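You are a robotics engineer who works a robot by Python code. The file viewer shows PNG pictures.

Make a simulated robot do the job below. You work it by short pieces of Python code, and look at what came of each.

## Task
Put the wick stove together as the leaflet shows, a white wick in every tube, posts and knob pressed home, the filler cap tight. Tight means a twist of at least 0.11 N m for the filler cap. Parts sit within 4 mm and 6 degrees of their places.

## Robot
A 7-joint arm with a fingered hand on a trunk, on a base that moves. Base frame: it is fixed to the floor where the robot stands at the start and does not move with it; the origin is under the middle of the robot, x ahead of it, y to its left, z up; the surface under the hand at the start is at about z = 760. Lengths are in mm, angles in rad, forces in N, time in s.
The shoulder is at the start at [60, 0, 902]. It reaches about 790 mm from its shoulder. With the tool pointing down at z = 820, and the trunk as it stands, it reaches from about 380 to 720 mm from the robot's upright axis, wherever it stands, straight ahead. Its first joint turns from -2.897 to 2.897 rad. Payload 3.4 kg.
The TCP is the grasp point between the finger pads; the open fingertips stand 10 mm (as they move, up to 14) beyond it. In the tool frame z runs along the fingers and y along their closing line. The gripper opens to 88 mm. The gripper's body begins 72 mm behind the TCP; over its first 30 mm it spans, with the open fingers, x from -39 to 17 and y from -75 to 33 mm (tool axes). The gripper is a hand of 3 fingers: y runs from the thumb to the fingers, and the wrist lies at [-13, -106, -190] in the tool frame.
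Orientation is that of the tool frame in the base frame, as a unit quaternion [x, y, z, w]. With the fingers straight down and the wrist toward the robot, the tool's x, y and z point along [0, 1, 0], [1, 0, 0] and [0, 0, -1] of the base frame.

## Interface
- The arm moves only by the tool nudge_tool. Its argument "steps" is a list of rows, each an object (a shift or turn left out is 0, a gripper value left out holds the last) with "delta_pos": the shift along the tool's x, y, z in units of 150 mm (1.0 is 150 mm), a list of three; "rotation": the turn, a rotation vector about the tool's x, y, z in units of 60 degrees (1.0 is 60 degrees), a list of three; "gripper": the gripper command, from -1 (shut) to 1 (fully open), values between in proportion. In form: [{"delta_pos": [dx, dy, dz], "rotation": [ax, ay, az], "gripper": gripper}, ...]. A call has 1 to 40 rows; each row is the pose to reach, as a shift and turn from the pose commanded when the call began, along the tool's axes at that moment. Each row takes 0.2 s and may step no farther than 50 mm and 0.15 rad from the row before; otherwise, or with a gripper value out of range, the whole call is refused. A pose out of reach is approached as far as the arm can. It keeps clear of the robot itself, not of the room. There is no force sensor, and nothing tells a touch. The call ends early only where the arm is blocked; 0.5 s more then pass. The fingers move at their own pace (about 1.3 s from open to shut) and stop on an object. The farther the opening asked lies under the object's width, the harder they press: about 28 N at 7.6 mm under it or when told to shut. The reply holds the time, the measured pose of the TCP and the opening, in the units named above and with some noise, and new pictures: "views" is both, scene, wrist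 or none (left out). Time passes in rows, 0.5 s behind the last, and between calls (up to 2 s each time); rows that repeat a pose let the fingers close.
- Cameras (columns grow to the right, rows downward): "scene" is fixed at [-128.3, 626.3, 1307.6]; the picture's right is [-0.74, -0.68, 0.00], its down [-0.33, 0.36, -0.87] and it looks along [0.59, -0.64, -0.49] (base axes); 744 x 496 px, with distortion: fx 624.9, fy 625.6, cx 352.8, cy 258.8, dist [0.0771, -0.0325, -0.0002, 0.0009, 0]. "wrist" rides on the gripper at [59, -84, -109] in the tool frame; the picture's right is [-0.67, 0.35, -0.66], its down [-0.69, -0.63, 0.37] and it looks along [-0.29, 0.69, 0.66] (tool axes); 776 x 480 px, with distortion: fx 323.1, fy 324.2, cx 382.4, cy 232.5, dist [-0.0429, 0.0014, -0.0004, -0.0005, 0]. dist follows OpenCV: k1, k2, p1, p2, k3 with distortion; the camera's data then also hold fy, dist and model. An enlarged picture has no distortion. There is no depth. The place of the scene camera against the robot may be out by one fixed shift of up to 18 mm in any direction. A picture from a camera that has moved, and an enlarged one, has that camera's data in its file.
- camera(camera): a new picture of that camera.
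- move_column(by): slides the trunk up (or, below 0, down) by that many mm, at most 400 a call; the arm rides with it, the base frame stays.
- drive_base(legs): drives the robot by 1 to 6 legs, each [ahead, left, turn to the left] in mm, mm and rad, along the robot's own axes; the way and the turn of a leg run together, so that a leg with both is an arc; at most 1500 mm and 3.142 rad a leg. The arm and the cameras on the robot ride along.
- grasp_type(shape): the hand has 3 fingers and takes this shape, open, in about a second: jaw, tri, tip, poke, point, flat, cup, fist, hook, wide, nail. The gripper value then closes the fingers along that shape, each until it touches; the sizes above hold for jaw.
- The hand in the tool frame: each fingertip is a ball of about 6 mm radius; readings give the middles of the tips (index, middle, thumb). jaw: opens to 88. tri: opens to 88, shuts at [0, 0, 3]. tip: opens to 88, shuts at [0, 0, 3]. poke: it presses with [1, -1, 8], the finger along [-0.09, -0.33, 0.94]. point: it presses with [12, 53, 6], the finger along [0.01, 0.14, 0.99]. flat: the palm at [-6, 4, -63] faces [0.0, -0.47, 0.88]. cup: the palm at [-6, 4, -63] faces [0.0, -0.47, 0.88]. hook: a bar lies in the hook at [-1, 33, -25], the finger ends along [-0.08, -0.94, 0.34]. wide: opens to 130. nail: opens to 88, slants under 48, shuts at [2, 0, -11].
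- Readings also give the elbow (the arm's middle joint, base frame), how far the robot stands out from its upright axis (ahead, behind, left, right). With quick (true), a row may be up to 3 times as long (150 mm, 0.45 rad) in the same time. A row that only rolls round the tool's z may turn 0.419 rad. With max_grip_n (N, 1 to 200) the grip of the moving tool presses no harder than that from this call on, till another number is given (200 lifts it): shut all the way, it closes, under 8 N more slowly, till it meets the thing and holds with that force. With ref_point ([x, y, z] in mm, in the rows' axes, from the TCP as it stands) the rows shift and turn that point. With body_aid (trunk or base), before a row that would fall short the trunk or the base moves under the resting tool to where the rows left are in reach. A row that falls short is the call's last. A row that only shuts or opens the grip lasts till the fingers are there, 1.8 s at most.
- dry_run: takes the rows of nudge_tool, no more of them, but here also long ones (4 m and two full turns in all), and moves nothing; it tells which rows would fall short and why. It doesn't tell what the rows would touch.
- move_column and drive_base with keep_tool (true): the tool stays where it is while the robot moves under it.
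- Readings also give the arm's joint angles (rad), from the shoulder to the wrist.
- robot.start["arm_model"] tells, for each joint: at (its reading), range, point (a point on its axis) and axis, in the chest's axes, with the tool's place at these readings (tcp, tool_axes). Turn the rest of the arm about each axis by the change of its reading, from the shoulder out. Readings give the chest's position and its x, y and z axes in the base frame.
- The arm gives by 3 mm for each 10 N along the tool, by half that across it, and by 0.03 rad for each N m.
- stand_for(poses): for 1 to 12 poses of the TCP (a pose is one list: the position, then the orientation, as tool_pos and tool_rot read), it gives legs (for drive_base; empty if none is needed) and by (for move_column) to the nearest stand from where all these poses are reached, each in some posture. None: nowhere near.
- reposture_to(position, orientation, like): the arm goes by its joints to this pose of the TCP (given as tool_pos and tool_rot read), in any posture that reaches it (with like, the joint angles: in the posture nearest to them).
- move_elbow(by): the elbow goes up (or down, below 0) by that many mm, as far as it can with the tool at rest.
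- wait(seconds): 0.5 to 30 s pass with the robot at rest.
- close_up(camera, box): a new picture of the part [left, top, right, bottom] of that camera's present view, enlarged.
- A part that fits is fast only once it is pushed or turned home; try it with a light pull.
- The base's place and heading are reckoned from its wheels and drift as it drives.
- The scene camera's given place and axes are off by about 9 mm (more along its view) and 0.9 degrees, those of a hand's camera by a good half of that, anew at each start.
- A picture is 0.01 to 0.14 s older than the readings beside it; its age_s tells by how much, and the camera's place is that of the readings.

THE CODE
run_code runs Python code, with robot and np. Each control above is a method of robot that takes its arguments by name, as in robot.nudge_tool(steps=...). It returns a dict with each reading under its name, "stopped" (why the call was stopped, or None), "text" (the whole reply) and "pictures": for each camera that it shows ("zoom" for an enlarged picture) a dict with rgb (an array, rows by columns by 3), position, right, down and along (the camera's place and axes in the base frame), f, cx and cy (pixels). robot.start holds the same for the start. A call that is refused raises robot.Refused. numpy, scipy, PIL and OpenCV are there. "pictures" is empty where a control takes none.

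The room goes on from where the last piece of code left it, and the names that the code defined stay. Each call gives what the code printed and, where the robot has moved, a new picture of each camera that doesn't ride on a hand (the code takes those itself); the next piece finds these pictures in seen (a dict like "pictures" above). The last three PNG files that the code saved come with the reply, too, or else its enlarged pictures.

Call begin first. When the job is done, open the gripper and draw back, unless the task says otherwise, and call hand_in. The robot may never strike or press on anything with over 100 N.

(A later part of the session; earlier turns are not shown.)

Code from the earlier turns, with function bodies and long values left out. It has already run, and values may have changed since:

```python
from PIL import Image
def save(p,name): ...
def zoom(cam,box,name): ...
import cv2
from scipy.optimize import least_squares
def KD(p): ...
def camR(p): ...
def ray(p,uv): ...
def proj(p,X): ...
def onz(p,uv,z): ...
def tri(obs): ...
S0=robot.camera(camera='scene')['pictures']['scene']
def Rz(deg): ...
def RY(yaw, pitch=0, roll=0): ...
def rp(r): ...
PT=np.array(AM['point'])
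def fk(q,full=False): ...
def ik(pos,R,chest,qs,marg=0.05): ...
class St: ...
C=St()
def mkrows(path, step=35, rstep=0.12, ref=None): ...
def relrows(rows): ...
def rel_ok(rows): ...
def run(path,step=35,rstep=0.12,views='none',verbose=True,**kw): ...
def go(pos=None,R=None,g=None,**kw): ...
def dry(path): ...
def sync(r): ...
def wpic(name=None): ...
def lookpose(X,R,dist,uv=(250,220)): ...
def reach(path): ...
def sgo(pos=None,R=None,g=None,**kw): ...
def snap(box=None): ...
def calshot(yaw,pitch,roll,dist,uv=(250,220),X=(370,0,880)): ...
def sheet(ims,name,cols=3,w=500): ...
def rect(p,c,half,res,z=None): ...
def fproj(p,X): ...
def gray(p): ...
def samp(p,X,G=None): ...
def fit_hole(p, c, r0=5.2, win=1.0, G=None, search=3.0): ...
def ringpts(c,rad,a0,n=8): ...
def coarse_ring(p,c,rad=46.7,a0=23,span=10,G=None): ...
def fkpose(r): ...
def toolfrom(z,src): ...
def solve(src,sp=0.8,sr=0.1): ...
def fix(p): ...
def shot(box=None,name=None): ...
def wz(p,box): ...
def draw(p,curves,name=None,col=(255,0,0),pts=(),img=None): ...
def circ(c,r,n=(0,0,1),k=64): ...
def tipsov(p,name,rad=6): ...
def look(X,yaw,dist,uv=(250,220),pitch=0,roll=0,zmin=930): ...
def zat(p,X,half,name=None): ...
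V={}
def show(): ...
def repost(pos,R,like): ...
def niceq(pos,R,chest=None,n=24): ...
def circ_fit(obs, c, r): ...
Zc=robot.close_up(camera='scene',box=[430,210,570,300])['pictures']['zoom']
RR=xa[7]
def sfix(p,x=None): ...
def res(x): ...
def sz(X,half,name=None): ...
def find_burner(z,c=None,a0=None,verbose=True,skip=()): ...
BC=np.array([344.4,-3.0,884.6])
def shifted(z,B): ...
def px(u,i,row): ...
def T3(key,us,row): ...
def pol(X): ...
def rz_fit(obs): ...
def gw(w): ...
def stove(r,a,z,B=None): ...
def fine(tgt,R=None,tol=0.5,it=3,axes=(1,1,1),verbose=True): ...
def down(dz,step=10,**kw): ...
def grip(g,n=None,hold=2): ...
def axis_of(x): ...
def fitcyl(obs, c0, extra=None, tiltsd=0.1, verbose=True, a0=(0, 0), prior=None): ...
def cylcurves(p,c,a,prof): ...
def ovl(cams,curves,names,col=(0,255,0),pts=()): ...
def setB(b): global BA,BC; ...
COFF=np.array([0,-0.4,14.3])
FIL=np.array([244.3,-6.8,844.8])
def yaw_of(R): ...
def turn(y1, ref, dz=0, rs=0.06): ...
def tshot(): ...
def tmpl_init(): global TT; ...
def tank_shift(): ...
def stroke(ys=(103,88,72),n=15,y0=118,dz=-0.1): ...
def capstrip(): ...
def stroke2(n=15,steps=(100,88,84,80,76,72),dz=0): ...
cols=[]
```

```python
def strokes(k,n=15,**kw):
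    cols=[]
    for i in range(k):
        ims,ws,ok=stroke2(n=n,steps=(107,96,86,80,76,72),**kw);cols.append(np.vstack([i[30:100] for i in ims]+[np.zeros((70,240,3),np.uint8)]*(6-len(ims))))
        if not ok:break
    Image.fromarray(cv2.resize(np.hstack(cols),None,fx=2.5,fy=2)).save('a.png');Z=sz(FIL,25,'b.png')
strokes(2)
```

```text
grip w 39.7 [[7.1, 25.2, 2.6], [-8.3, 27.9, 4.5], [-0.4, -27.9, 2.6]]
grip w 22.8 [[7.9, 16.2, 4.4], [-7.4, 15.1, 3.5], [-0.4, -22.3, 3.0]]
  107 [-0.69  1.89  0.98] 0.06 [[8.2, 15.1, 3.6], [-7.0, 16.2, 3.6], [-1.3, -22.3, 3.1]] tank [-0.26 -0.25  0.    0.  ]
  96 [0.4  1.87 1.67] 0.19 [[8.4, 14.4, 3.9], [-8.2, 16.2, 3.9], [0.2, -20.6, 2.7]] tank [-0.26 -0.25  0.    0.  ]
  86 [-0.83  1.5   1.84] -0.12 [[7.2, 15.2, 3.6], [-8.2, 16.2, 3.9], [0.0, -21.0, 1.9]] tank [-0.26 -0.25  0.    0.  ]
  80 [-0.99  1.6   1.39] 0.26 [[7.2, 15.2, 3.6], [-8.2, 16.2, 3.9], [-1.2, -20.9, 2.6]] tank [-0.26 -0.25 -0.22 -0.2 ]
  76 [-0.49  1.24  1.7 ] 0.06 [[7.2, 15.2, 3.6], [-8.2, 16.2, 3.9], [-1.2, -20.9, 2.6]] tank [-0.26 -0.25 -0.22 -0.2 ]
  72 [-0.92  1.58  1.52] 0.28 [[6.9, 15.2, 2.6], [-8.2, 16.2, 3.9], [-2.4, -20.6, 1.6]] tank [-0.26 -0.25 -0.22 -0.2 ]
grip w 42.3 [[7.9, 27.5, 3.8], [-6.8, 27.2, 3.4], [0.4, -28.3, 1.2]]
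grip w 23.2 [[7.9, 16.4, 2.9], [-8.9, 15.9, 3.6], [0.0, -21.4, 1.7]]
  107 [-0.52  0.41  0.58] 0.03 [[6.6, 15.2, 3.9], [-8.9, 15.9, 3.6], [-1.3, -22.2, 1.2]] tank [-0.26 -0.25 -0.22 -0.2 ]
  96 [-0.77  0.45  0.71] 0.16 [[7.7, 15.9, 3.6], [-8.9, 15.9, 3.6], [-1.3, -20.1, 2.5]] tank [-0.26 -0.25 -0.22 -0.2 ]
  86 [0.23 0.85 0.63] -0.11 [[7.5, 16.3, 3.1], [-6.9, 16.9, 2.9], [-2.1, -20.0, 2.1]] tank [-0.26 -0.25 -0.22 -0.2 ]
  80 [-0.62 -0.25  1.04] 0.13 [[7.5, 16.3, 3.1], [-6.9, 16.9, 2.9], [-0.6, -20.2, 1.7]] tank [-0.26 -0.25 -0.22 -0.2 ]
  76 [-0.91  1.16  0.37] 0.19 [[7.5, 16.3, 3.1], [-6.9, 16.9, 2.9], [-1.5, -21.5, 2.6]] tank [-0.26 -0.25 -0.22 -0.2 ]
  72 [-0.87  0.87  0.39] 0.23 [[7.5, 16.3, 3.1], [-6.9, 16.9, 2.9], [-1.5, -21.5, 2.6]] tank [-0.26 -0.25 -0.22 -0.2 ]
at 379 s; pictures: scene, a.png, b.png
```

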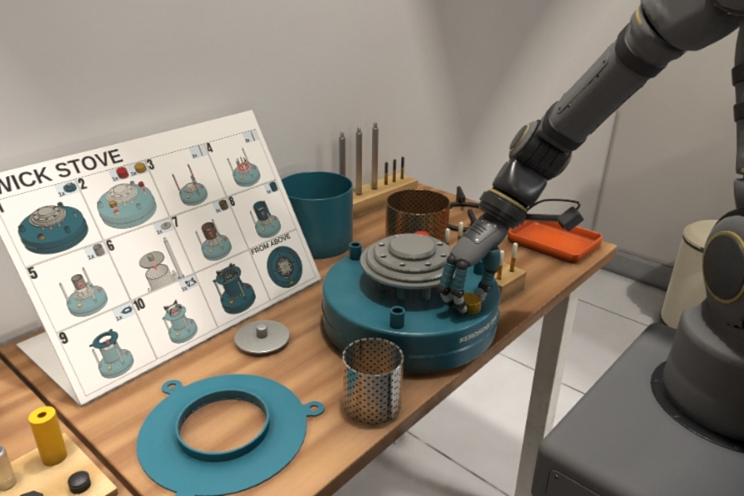

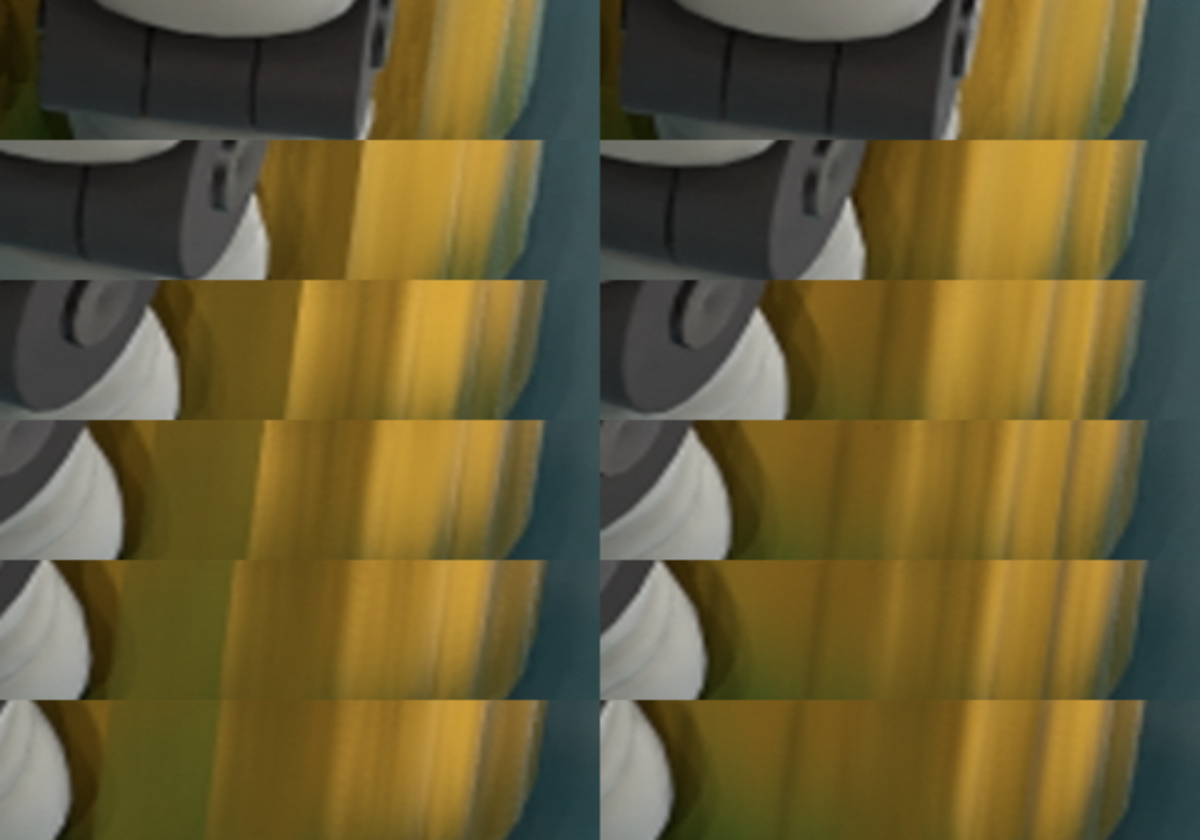

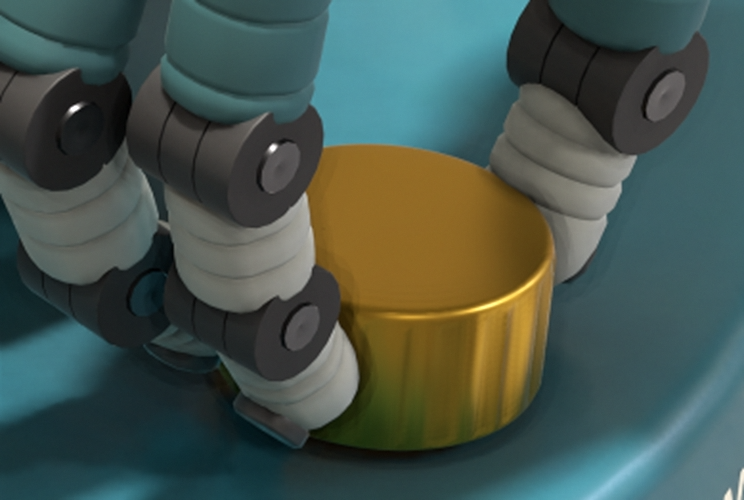

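```python
grip(gw(42));go(C.pos+[0,0,-0.7],verbose=False);strokes(2)
```

```text
grip w 39.8 [[7.0, 27.4, 3.7], [-6.8, 26.5, 2.7], [0.6, -27.8, 2.3]]
grip w 39.8 [[7.0, 27.4, 3.7], [-6.8, 26.5, 2.7], [0.6, -27.8, 2.3]]
grip w 24.8 [[8.1, 17.7, 4.2], [-7.5, 15.6, 2.5], [-1.3, -20.6, 2.3]]
  107 [0.83 1.1  1.79] 0.35 [[7.6, 16.9, 4.2], [-7.5, 15.6, 2.5], [-3.2, -20.5, 2.1]] tank [-0.26 -0.25 -0.22 -0.2 ]
  96 [0.32 0.51 1.7 ] 0.2 [[8.7, 15.9, 3.1], [-7.5, 15.6, 2.5], [0.1, -20.0, 1.8]] tank [-0.26 -0.25 -0.22 -0.2 ]
  86 [-0.45  1.02  1.92] 0.41 [[8.7, 15.9, 3.1], [-7.0, 16.7, 3.0], [0.1, -20.0, 1.8]] tank [-0.26 -0.25 -0.22 -0.2 ]
  80 [-2.42  1.62  1.55] 0.42 [[6.7, 14.8, 2.7], [-7.0, 16.7, 3.0], [4.3, -20.2, 2.9]] tank [-0.26 -0.25 -0.22 -0.2 ]
  76 [-3.06  1.32  2.29] 0.3 [[6.6, 14.3, 3.6], [-7.0, 16.7, 3.0], [1.5, -20.3, 1.8]] tank [-0.26 -0.25 -0.22 -0.2 ]
  72 [-2.95  2.2   2.02] 0.33 [[6.6, 14.3, 3.6], [-7.0, 16.7, 3.0], [-1.1, -20.6, 2.2]] tank [-0.26 -0.25  0.    0.  ]
grip w 41.4 [[8.6, 26.6, 4.4], [-7.1, 27.1, 3.0], [-0.6, -28.2, 2.4]]
grip w 22.4 [[7.7, 15.6, 3.4], [-8.4, 16.3, 3.0], [0.1, -20.8, 2.8]]
  107 [-1.07  0.84  2.43] 0.32 [[7.3, 16.3, 2.6], [-7.2, 17.0, 2.9], [-2.3, -20.3, 2.0]] tank [-0.26 -0.25  0.    0.  ]
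  96 [0.39 0.31 1.86] 0.31 [[8.1, 17.2, 4.3], [-7.4, 16.1, 2.2], [-3.0, -20.7, 1.5]] tank [-0.26 -0.25  0.    0.  ]
  86 [-2.22  0.6   1.94] 0.06 [[6.8, 14.6, 2.3], [-6.7, 16.8, 3.2], [6.2, -18.5, 1.7]] tank [-0.26 -0.25  0.    0.  ]
  80 [-3.8   2.08  1.71] 0.06 [[7.3, 13.6, 3.5], [-6.7, 16.8, 3.2], [3.1, -19.5, 3.3]] tank [0. 0. 0. 0.]
  76 [-4.    2.6   2.03] -0.09 [[7.1, 13.2, 3.3], [-7.4, 18.0, 2.7], [-1.3, -19.8, 1.8]] tank [0. 0. 0. 0.]
  72 [-3.98  2.17  1.45] 0.29 [[7.1, 13.2, 3.3], [-7.4, 18.0, 2.7], [-2.3, -19.5, 1.8]] tank [0. 0. 0. 0.]
at 410 s; pictures: scene, a.png, b.png
```

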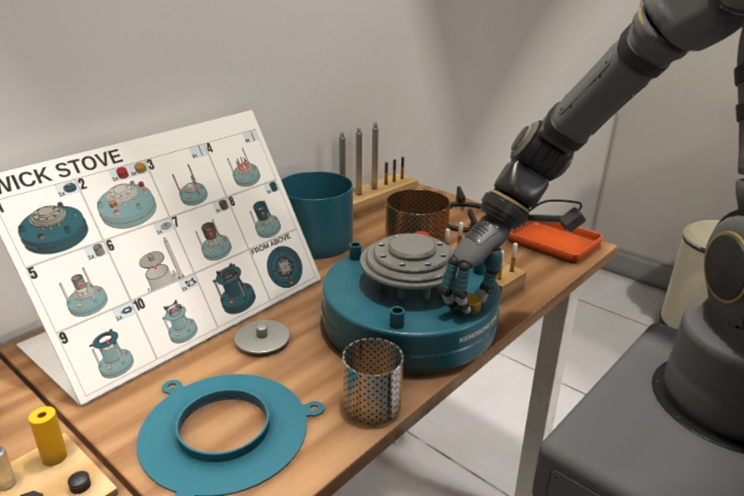

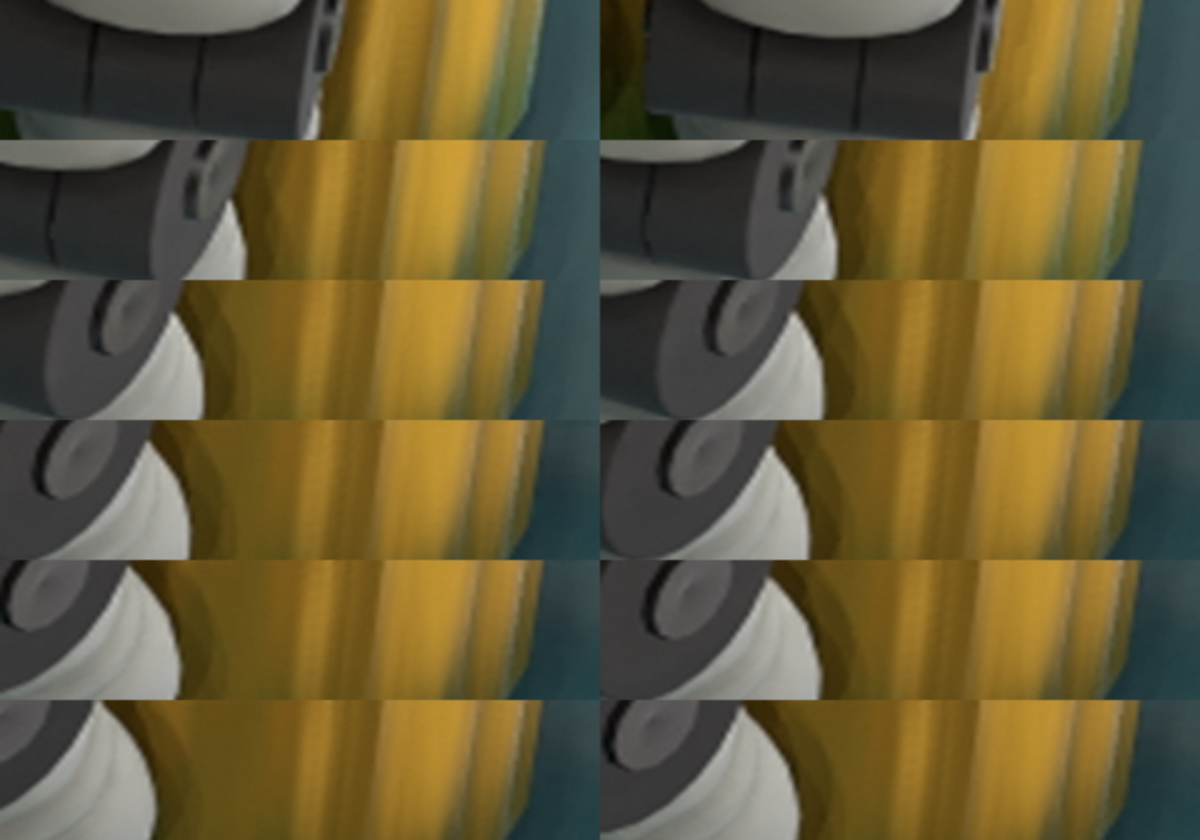

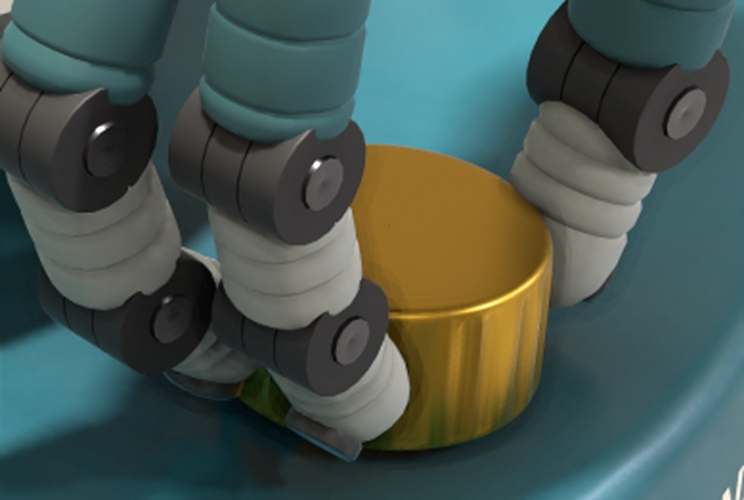

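```python
ims,ws,ok=stroke2(n=27,steps=(113,108,103,98,93,88))
grip(gw(42));turn(72,COFF);ims.append(capstrip())
Image.fromarray(cv2.resize(np.vstack([i[30:100] for i in ims]),None,fx=2.5,fy=2)).save('a.png');Z=sz(FIL,25,'b.png');print(tank_shift())
```

```text
grip w 42.1 [[6.9, 27.3, 2.7], [-7.2, 27.0, 2.4], [-0.3, -28.1, 3.2]]
grip w 20.4 [[6.3, 16.3, 3.5], [-9.3, 16.6, 1.9], [-1.1, -19.9, 2.3]]
  113 [-1.43  0.19  1.77] 0.16 [[6.3, 16.3, 3.5], [-9.3, 16.6, 1.9], [-2.8, -20.7, 2.6]] tank [0. 0. 0. 0.]
  108 [-0.84  0.58  2.3 ] 0.37 [[8.2, 15.0, 2.8], [-7.4, 16.9, 3.4], [-3.2, -19.5, 2.6]] tank [0. 0. 0. 0.]
  103 [-0.91  0.36  1.81] 0.53 [[7.4, 16.3, 3.8], [-7.2, 17.0, 3.0], [-3.6, -20.1, 2.2]] tank [0. 0. 0. 0.]
  98 [1.5  0.96 2.  ] 0.65 [[7.4, 16.3, 3.8], [-9.2, 14.7, 2.7], [-2.4, -20.0, 2.3]] tank [0. 0. 0. 0.]
  93 [-0.44  4.21  3.47] 0.01 [[8.1, 2.2, 0.8], [-9.0, 0.9, 1.0], [16.3, 7.4, -5.4]] tank [ 1.04 -1.12 -4.14 -9.7 ]
tank moved
grip w 51.6 [[6.4, 27.5, 3.4], [-7.2, 27.3, 3.0], [-1.7, -36.0, 1.4]]
[ 12.93  -3.8   -8.18 -23.08]
at 428 s; pictures: scene, a.png, b.png
```

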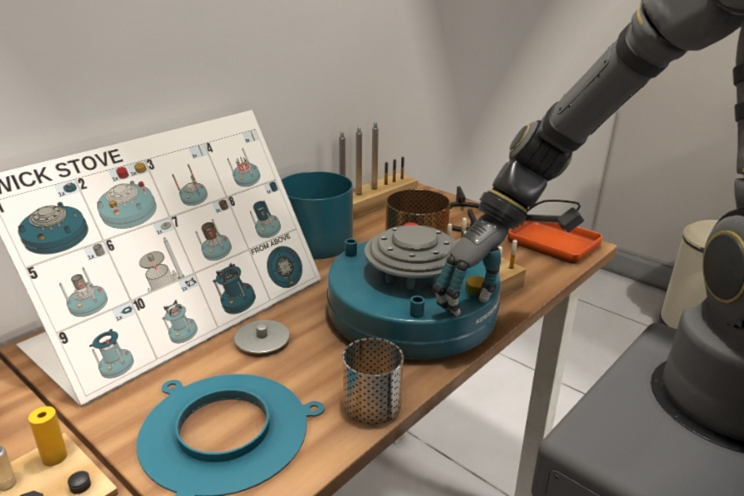

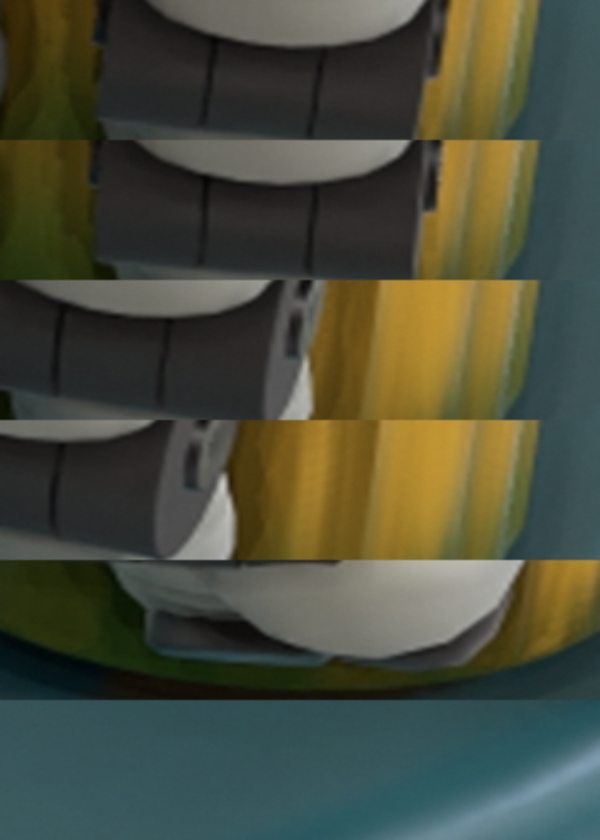

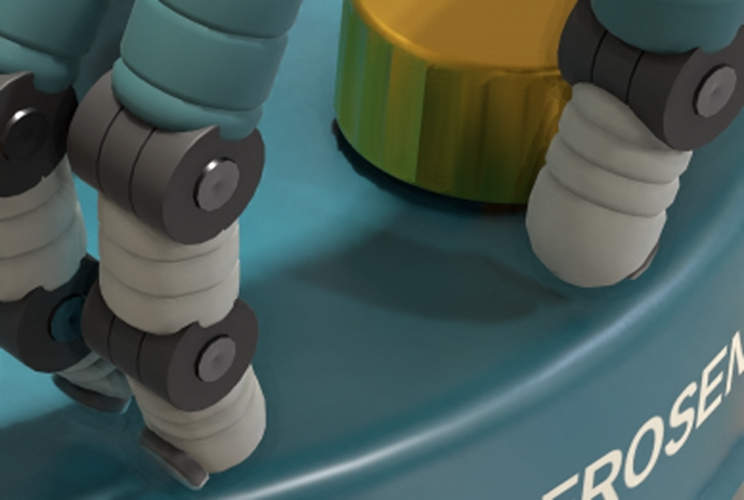

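```python
go(C.pos+[-2,2,12],step=4);go(C.pos+[0,0,90],step=20)
sgo((300,-70,990),RY(15))
p=shot(name='a.png');z=zat(p,BC,80);Z=sz((340,-90,830),130,'b.png')
Zc2=robot.close_up(camera='scene',box=[430,210,570,300])['pictures']['zoom'];Image.fromarray(np.hstack([Zc['rgb'],Zc2['rgb']])).save('c.png')
```

```text
t 429.8 pos [241.8  -1.8 857.6] err [-0.31  2.1   2.66] rerr [-0.26 -0.19 -0.06] w 41.5 q [ 0.79  0.26  0.46  2.24  0.74  0.84 -2.15] elb [   7.  -57. 1268.] chest 1022.3
t 431.3 pos [240.7  -2.  945.8] err [-1.41  1.9   0.86] rerr [-0.11  0.02 -0.06] w 41.5 q [ 0.79  0.01  0.45  2.16  0.72  1.12 -1.98] elb [ -39.  -11. 1282.] chest 1022.3
t 433.7 pos [299.8 -67.9 990.5] err [-0.2  2.1  0.5] rerr [ 0.05  0.25 -0.14] w 41.5 q [ 0.84 -0.14  0.44  2.15  0.7   0.71 -1.1 ] elb [ -68.   17. 1287.] chest 1022.3
at 434 s; pictures: scene, a.png, b.png, c.png
```

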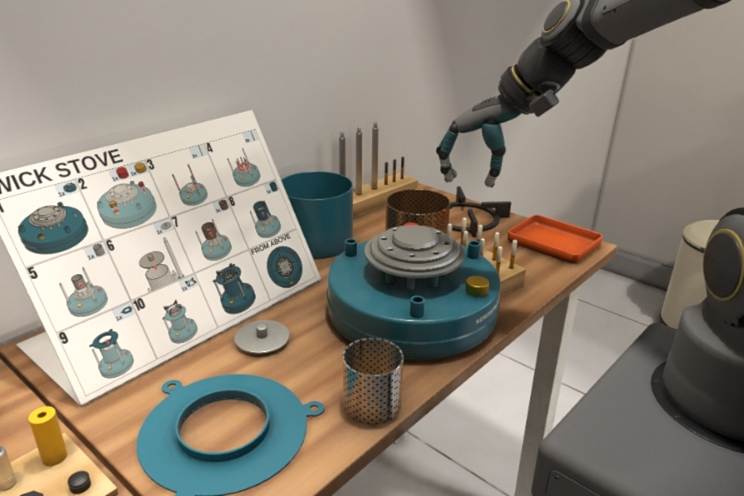

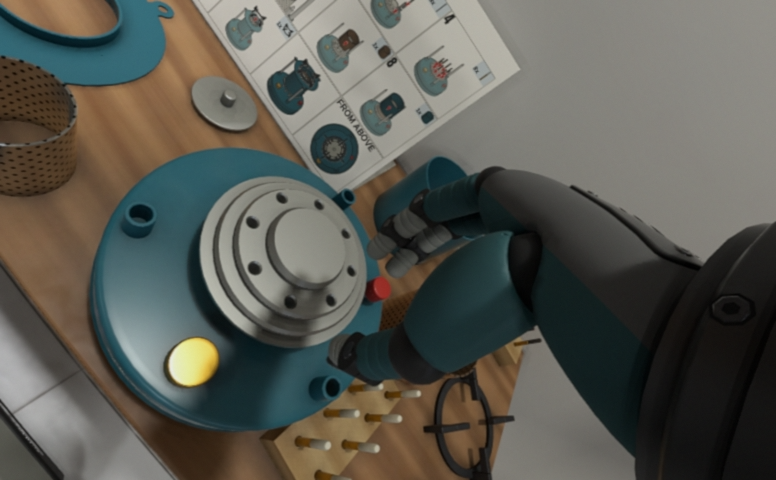

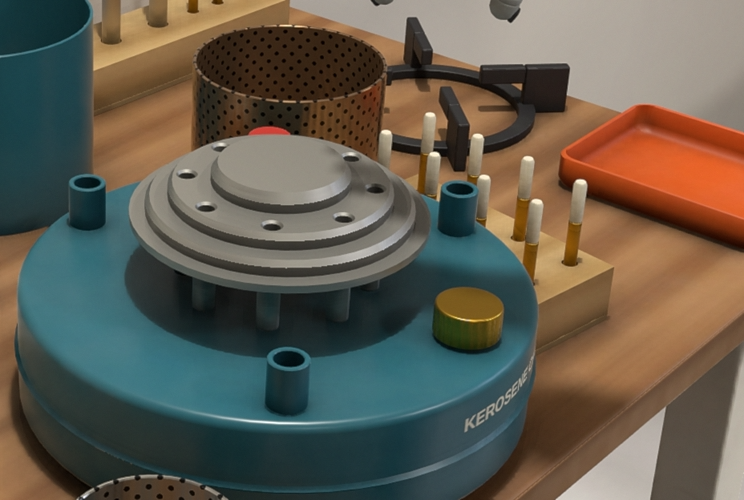

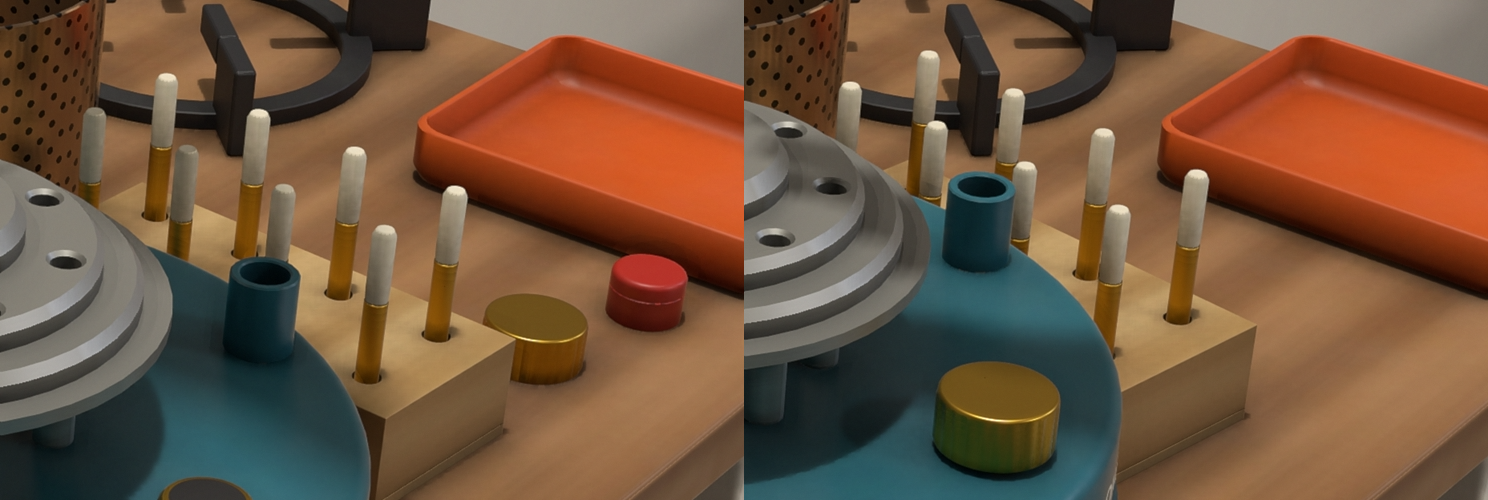

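```python
b=find_burner(z,c=(352,-25,884.6),a0=32)
if b is not None: setB(b)
Sx=sfix(S0)
for u in ((600,262),(613,250),(325,490),(500,345)):print('edge',onz(Sx,u,760))
def onx(p,uv,x):
    o,d=ray(p,uv);return o+d*(x-o[0])/d[0]
for u in ((543,325),(523,480),(568,300),(543,450),(580,295)):print('leg',[onx(Sx,u,x).round() for x in (215,240,270)])
print(C.last['stands out'],C.last['robot x, y, heading'])
zoom('scene',[440,230,744,496],'a.png')
mx=max(np.linalg.norm(fk([0,0,0,q4,0,0,0],True)[2][5]-PT[1]) for q4 in np.linspace(.04,1,30));print('max wrist reach',mx)
sgo((330,-120,1000),RY(-75));V['leg']=shot(name='b.png')
```

```text
few holes 0
edge [ 214.33 -384.02  760.  ]
edge [ 216.52 -442.77  760.  ]
edge [215.75 300.31 760.  ]
edge [213.53 -53.1  760.  ]
leg [array([ 215., -193.,  722.]), array([ 240., -252.,  680.]), array([ 270., -324.,  628.])]
leg [array([ 215., -223.,  346.]), array([ 240., -284.,  276.]), array([ 270., -358.,  192.])]
leg [array([ 215., -276.,  731.]), array([ 240., -341.,  689.]), array([ 270., -420.,  639.])]
leg [array([ 215., -294.,  370.]), array([ 240., -361.,  302.]), array([ 270., -441.,  220.])]
leg [array([ 215., -325.,  718.]), array([ 240., -394.,  675.]), array([ 270., -476.,  624.])]
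[490.0, 259.0, 239.0, 239.0] [-132.5, 0.5, -0.002]
max wrist reach 575.1064832759695
t 438.3 pos [ 329.3 -118.8 1000.9] err [-0.7  1.2  0.9] rerr [ 0.23  0.03 -0.05] w 41.5 q [ 1.97 -0.64  1.56  1.85  0.13  0.92  0.97] elb [  19.  130. 1232.] chest 1021.9
at 439 s; pictures: scene, a.png, b.png
```

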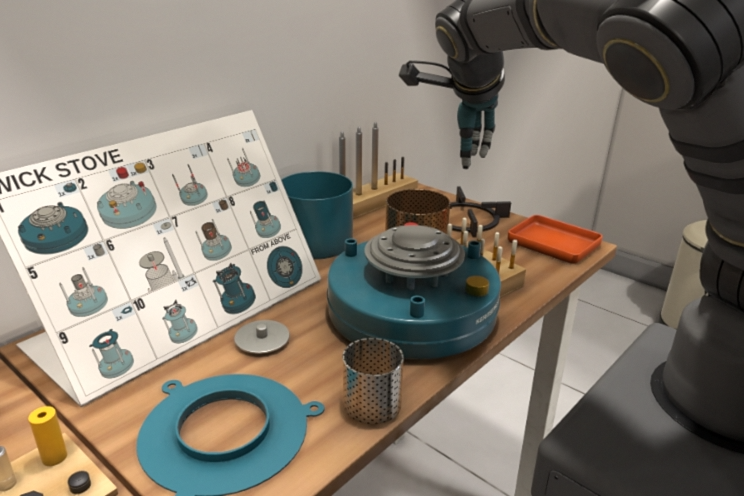

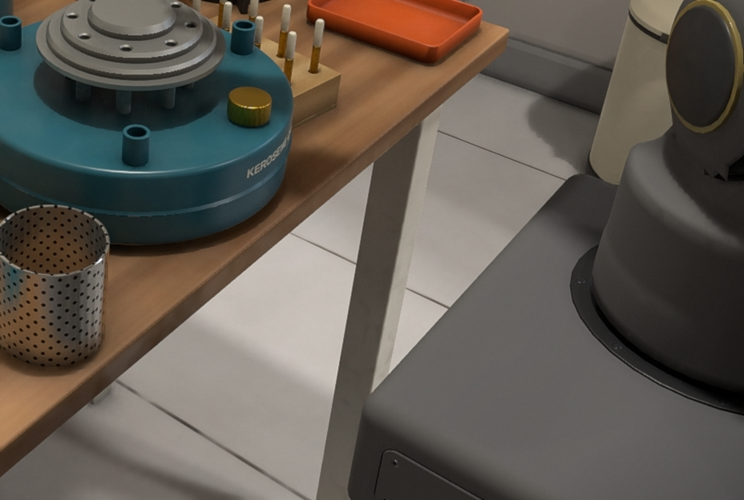

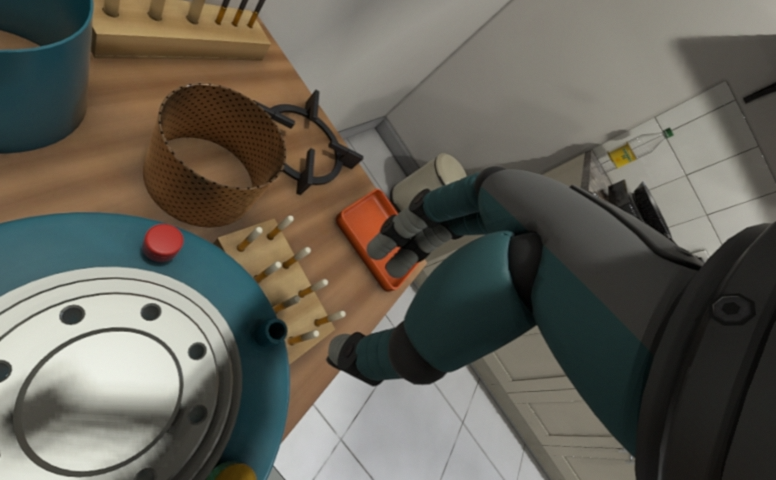

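```python
pc=V['capb']
for u in ((203,326),(228,322),(200,310)):print('foot',onz(pc,u,0))
for zb in (100,150,200):print('base',zb,[onz(pc,u,zb).round() for u in ((0,455),(100,432),(140,425),(172,480))])
Zs=sz((352,-25,880),60);save(Zs,'a.png')
im=pc['rgb'][230:480,0:400];Image.fromarray(cv2.resize(im,None,fx=2.5,fy=2.5)).save('b.png')
```

```text
foot [ 266.81 -397.77    0.  ]
foot [ 255.93 -466.66    0.  ]
foot [ 313.55 -401.47    0.  ]
base 100 [array([145.,  14., 100.]), array([ 114., -129.,  100.]), array([  95., -195.,  100.]), array([ -41., -225.,  100.])]
base 150 [array([147.,   7., 150.]), array([ 118., -128.,  150.]), array([  99., -191.,  150.]), array([ -29., -218.,  150.])]
base 200 [array([148.,   1., 200.]), array([ 121., -127.,  200.]), array([ 104., -186.,  200.]), array([ -17., -212.,  200.])]
at 439 s; pictures: a.png, b.png
```

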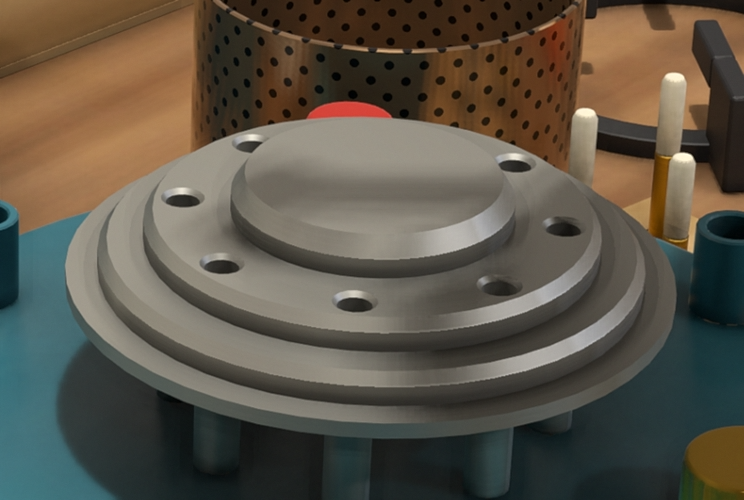

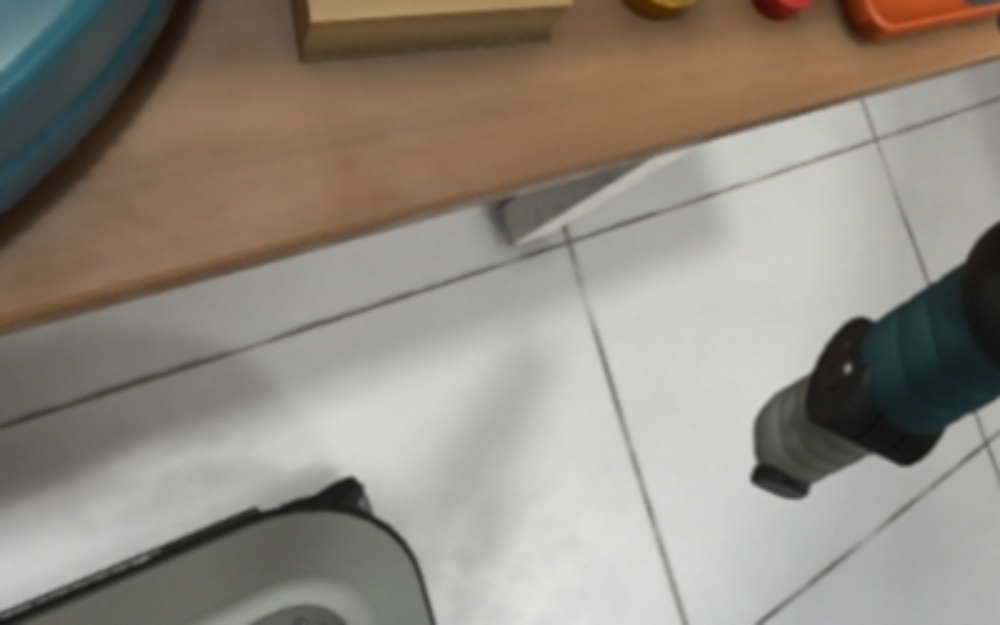

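```python
us=[(183,197),(222,264),(354,300),(498,286),(563,227),(516,162)]
Hh=np.array([onz(Zs,u,884.6) for u in us])
s=least_squares(lambda x:(ringpts((x[0],x[1],884.6),RR,x[2])[:6]-Hh).ravel(),[352,-25,32]);print(s.x,np.abs(s.fun).max())
BC=np.array([s.x[0],s.x[1],884.6]);BA=s.x[2]
q=niceq((330,-80,1000),RY(10));repost((330,-80,1000),RY(10),q)
p=look(BC,10,220);b=find_burner(zat(p,BC,60));setB(b);save(p,'a.png')
```

```text
[360.93 -34.07  32.97] 0.5501129549111852
t 441.8 pos [330.2 -80.5 999.2] err [ 0.2 -0.5 -0.8] rerr [-0.15 -0.18 -0.02] w 41.5 q [ 0.57 -0.04  0.21  2.03  0.55  0.65 -0.89] elb [ -54.   -7. 1283.] chest 1022.7
t 442.7 pos [ 340.2 -103.5  963.7] err [ 1.05 -2.64  1.84] rerr [-0.15 -0.18 -0.02] w 41.5 q [ 0.59  0.07  0.19  2.03  0.63  0.57 -1.03] elb [ -26.  -25. 1281.] chest 1022.7
burner [361.27 -34.28 884.48  33.08] n 8 rms 0.06
at 443 s; pictures: scene, a.png
```

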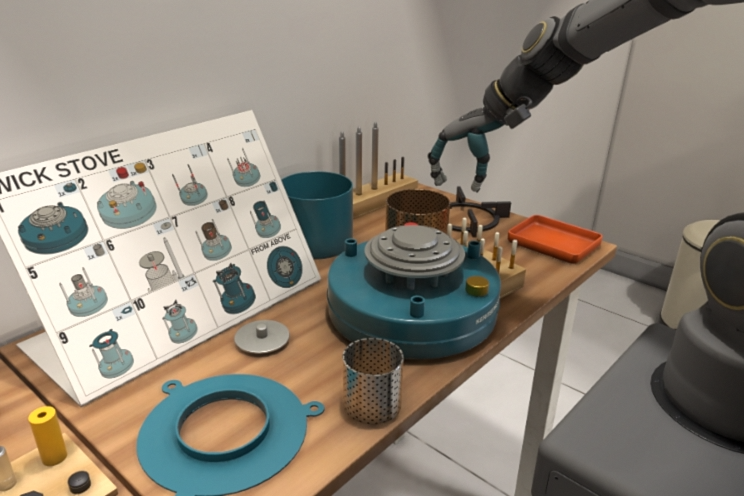

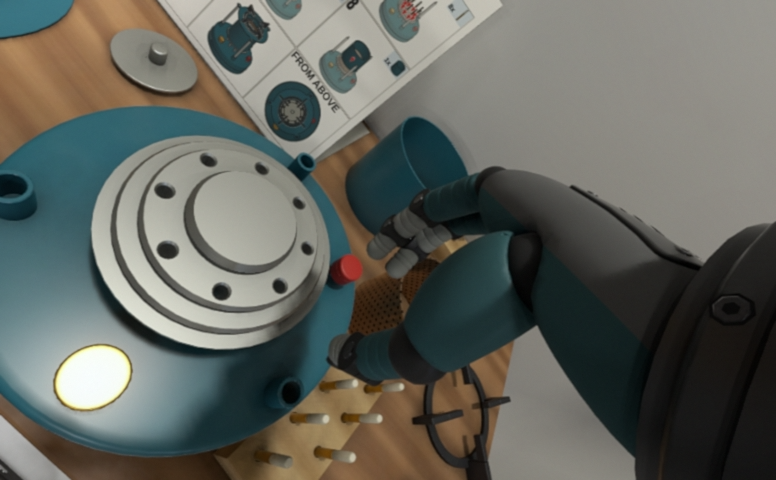

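```python
robot.grasp_type(shape='jaw');grip(-1,10)
y0=BC[1]-74-12-6
sgo((355,y0,910),RY(0));go((355,y0,880),step=10);p=fine((355,y0,869.5),it=1)
zat(p,p['T'],35,'a.png')
go(C.pos+[0,20,0],step=2.5);p=shot();print(p['r']['fingertips']);zat(p,p['T'],35,'b.png')
b=find_burner(zat(p,BC+[0,12,0],60),c=BC+[0,12,0])
```

```text
grip w 17.9 [[5.1, 34.0, 5.9], [-8.8, -1.8, 1.0], [1.8, 8.3, -1.8]]
t 452.7 pos [ 356.4 -124.5  910.3] err [1.4  1.78 0.3 ] rerr [ 0.16  0.   -0.  ] w 17.0 q [ 0.56  0.22  0.17  2.04  0.64  0.35 -0.95] elb [   7.  -44. 1268.] chest 1022.7
t 454.1 pos [ 355.2 -125.3  880.9] err [0.2  0.98 0.9 ] rerr [ 0.08 -0.08 -0.  ] w 17.0 q [ 0.63  0.28  0.24  2.06  0.75  0.27 -1.09] elb [  16.  -54. 1264.] chest 1022.7
fine 1 T [ 353.94 -127.41  870.22] e [ 1.06  1.13 -0.72] off [ 0.34 -0.86  1.72] tilt [ 0.07 -0.12  0.06]
t 461.2 pos [ 353.6 -110.3  869.6] err [ 0.   -3.75  1.1 ] rerr [-0.08 -0.24 -0.16] w 17.0 q [ 0.62  0.29  0.28  2.11  0.79  0.2  -1.11] elb [  18.  -54. 1264.] chest 1021.9
[[4.1, 35.5, 6.1], [-8.8, -1.8, 1.0], [-0.1, 7.5, -1.7]]
few holes 0
at 462 s; pictures: scene, a.png, b.png
```

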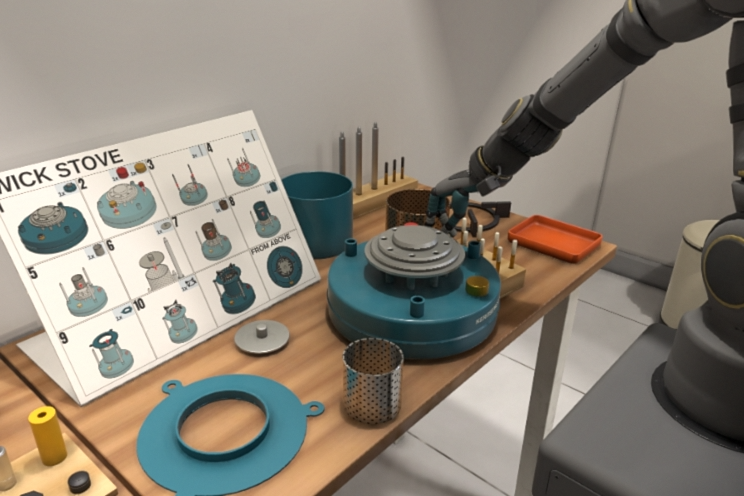

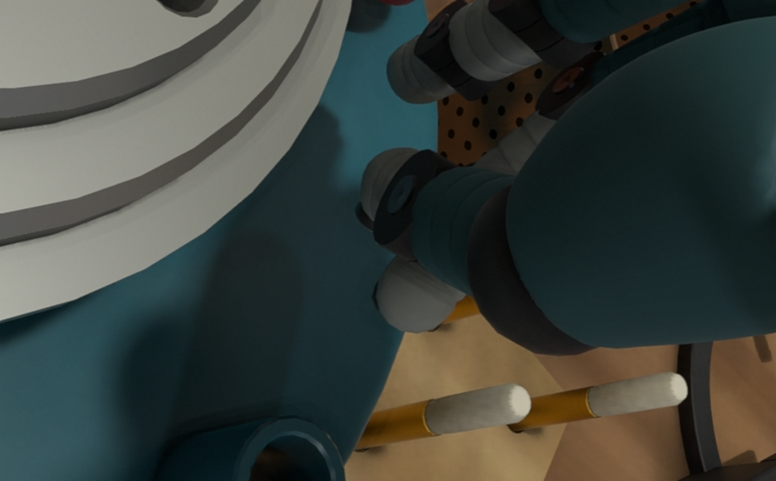

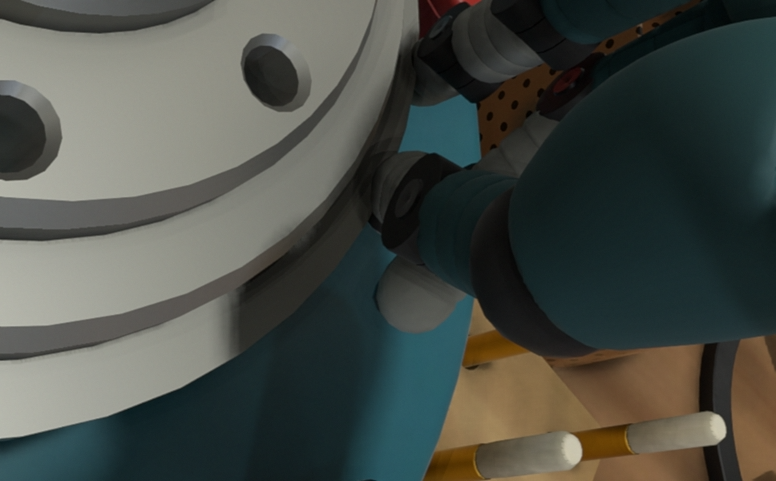

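```python
go(C.pos+[0,-15,0],step=5);go(C.pos+[0,0,55],step=20)
grip(1,200);r=robot.grasp_type(shape='poke');r=grip(-1)
go((359,y0+4,885),step=15);p=fine((359,y0+4,868.5),it=1);zat(p,p['T'],35,'a.png')
for i in range(2):
    go(C.pos+[0,9,0],step=2,verbose=False);p=shot();print(p['T'],p['T']-C.pos,p['r']['fingertips'][0])
zat(p,p['T'],35,'b.png');Zs=sz((360,-20,880),70);draw(Zs,[circ(h,5.3) for h in ringpts(BC,RR,BA)],'c.png');
```

```text
t 462.9 pos [ 353.1 -120.3  869.8] err [-0.5   1.25  1.3 ] rerr [ 0.08 -0.08  0.08] w 16.5 q [ 0.67  0.31  0.29  2.09  0.8   0.22 -1.15] elb [  21.  -60. 1258.] chest 1021.9
t 464.4 pos [ 353.3 -120.8  923.2] err [-0.3   0.75 -0.3 ] rerr [ 0.08 -0.08  0.08] w 16.0 q [ 0.54  0.17  0.15  2.05  0.6   0.38 -0.9 ] elb [  -4.  -37. 1273.] chest 1021.9
grip w 86.5 [[4.6, 49.5, 1.6], [-10.5, 50.2, 3.5], [0.2, -49.6, 1.1]]
grip w 0.0 [[1.8, 1.4, 2.5], [-7.2, -3.4, -38.4], [4.4, -3.6, -34.4]]
t 469.6 pos [ 358.6 -122.   885.1] err [-0.4   0.28  0.1 ] rerr [ 0.08 -0.08  0.08] w 0.0 q [ 0.59  0.28  0.22  2.06  0.72  0.28 -1.04] elb [  20.  -53. 1262.] chest 1021.9
fine 1 T [ 358.1  -122.08  869.67] e [ 0.9  -0.2  -1.17] off [-0.55 -0.15  2.18] tilt [ 0.07 -0.12 -0.  ]
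[ 359.16 -113.95  867.51] [ 0.5  -1.01  0.02] [2.0, 0.3, 2.6]
[ 358.8  -108.78  868.47] [ 0.14 -4.85  0.98] [2.3, 0.8, 3.6]
at 475 s; pictures: scene, a.png, b.png, c.png
```

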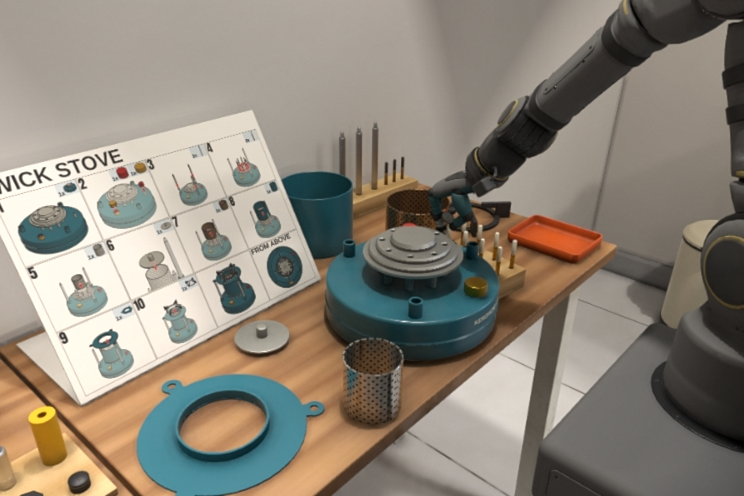

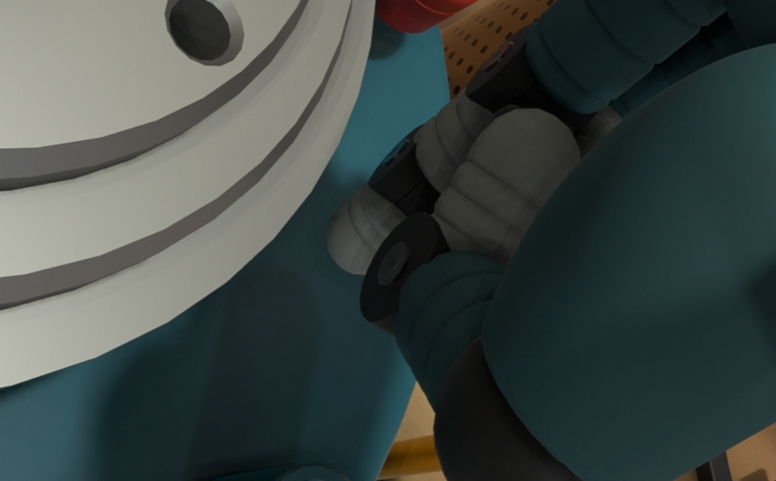

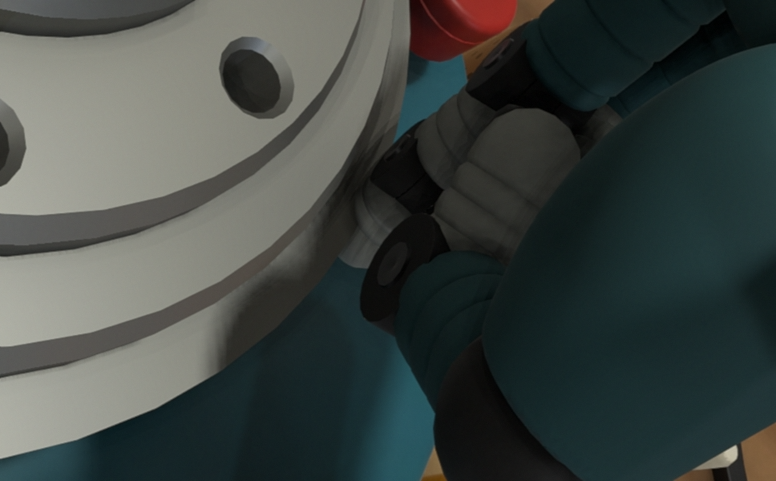

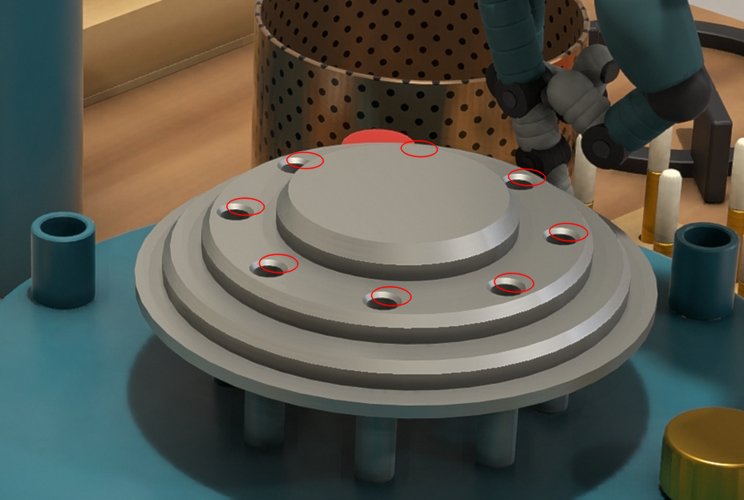

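```python
for i in range(3):
    go(C.pos+[0,9,0],step=2,verbose=False);p=shot();print(p['T'],p['T']-C.pos,p['r']['fingertips'][0])
go(C.pos+[0,-14,0],step=4);go(C.pos+[0,0,70],step=20)
def scene_burner(c=None,a0=None,span=14,name=None):
    c=BC if c is None else np.array(c,float);a0=BA if a0 is None else a0
    Z=sz(c,70);G=gray(Z);th=np.linspace(0,2*np.pi,12,endpoint=False);U=np.stack([np.cos(th),np.sin(th),0*th],1)
    g=np.arange(-span,span+.01,1);off=np.array([(a,b,0) for a in g for b in g]);best=None
    for da in range(-12,13,2):
        X=ringpts(c,RR,a0+da)[None,:,None]+off[:,None,None]
        a=samp(Z,X+U*6.5,G).mean(2);b_=samp(Z,X+U*2+[-0.7,0.7,0],G).mean(2);sc=np.nan_to_num((a-b_)/(a+b_+5)).mean(1)
        if best is None or sc.max()>best[0]:best=(sc.max(),c+off[sc.argmax()],a0+da)
    if name:draw(Z,[circ(h,5.3) for h in ringpts(best[1],RR,best[2])],name)
    print('scene burner',best);return np.r_[best[1],best[2]]
b=scene_burner(BC+[0,30,0],name='a.png');setB(b)
p=look(BC,10,220);b=find_burner(zat(p,BC,60));setB(b);save(p,'b.png')
```

```text
[ 360.24 -101.09  867.43] [ 1.59 -6.15 -0.06] [1.7, -0.4, 3.0]
[359.12 -91.15 868.81] [ 0.47 -5.22  1.32] [1.7, -0.4, 3.0]
[359.55 -81.09 867.94] [ 0.9  -4.15  0.46] [2.8, -0.8, 3.3]
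t 482.1 pos [358.8 -92.8 867.2] err [ 0.14 -1.86 -0.29] rerr [ 0.08 -0.24  0.16] w 0.0 q [ 0.55  0.29  0.26  2.11  0.76  0.17 -1.04] elb [  23.  -51. 1263.] chest 1021.0
t 483.5 pos [357.5 -92.7 937.8] err [-1.16 -1.76  0.31] rerr [ 0.08 -0.24  0.16] w 0.0 q [ 0.38  0.13  0.07  2.05  0.49  0.38 -0.72] elb [  -8.  -22. 1274.] chest 1021.0
scene burner (np.float32(0.44509044), array([359.27,  -2.28, 884.6 ]), np.float64(33.07767967182784))
t 484.5 pos [337.9 -69.4 963.2] err [ 0.41 -0.32  1.34] rerr [ 0.01 -0.16 -0.02] w 0.0 q [ 0.42  0.03  0.11  2.09  0.6   0.52 -0.94] elb [ -35.  -12. 1282.] chest 1021.0
burner [359.97  -2.82 885.52  32.89] n 8 rms 0.05
at 485 s; pictures: scene, a.png, b.png
```

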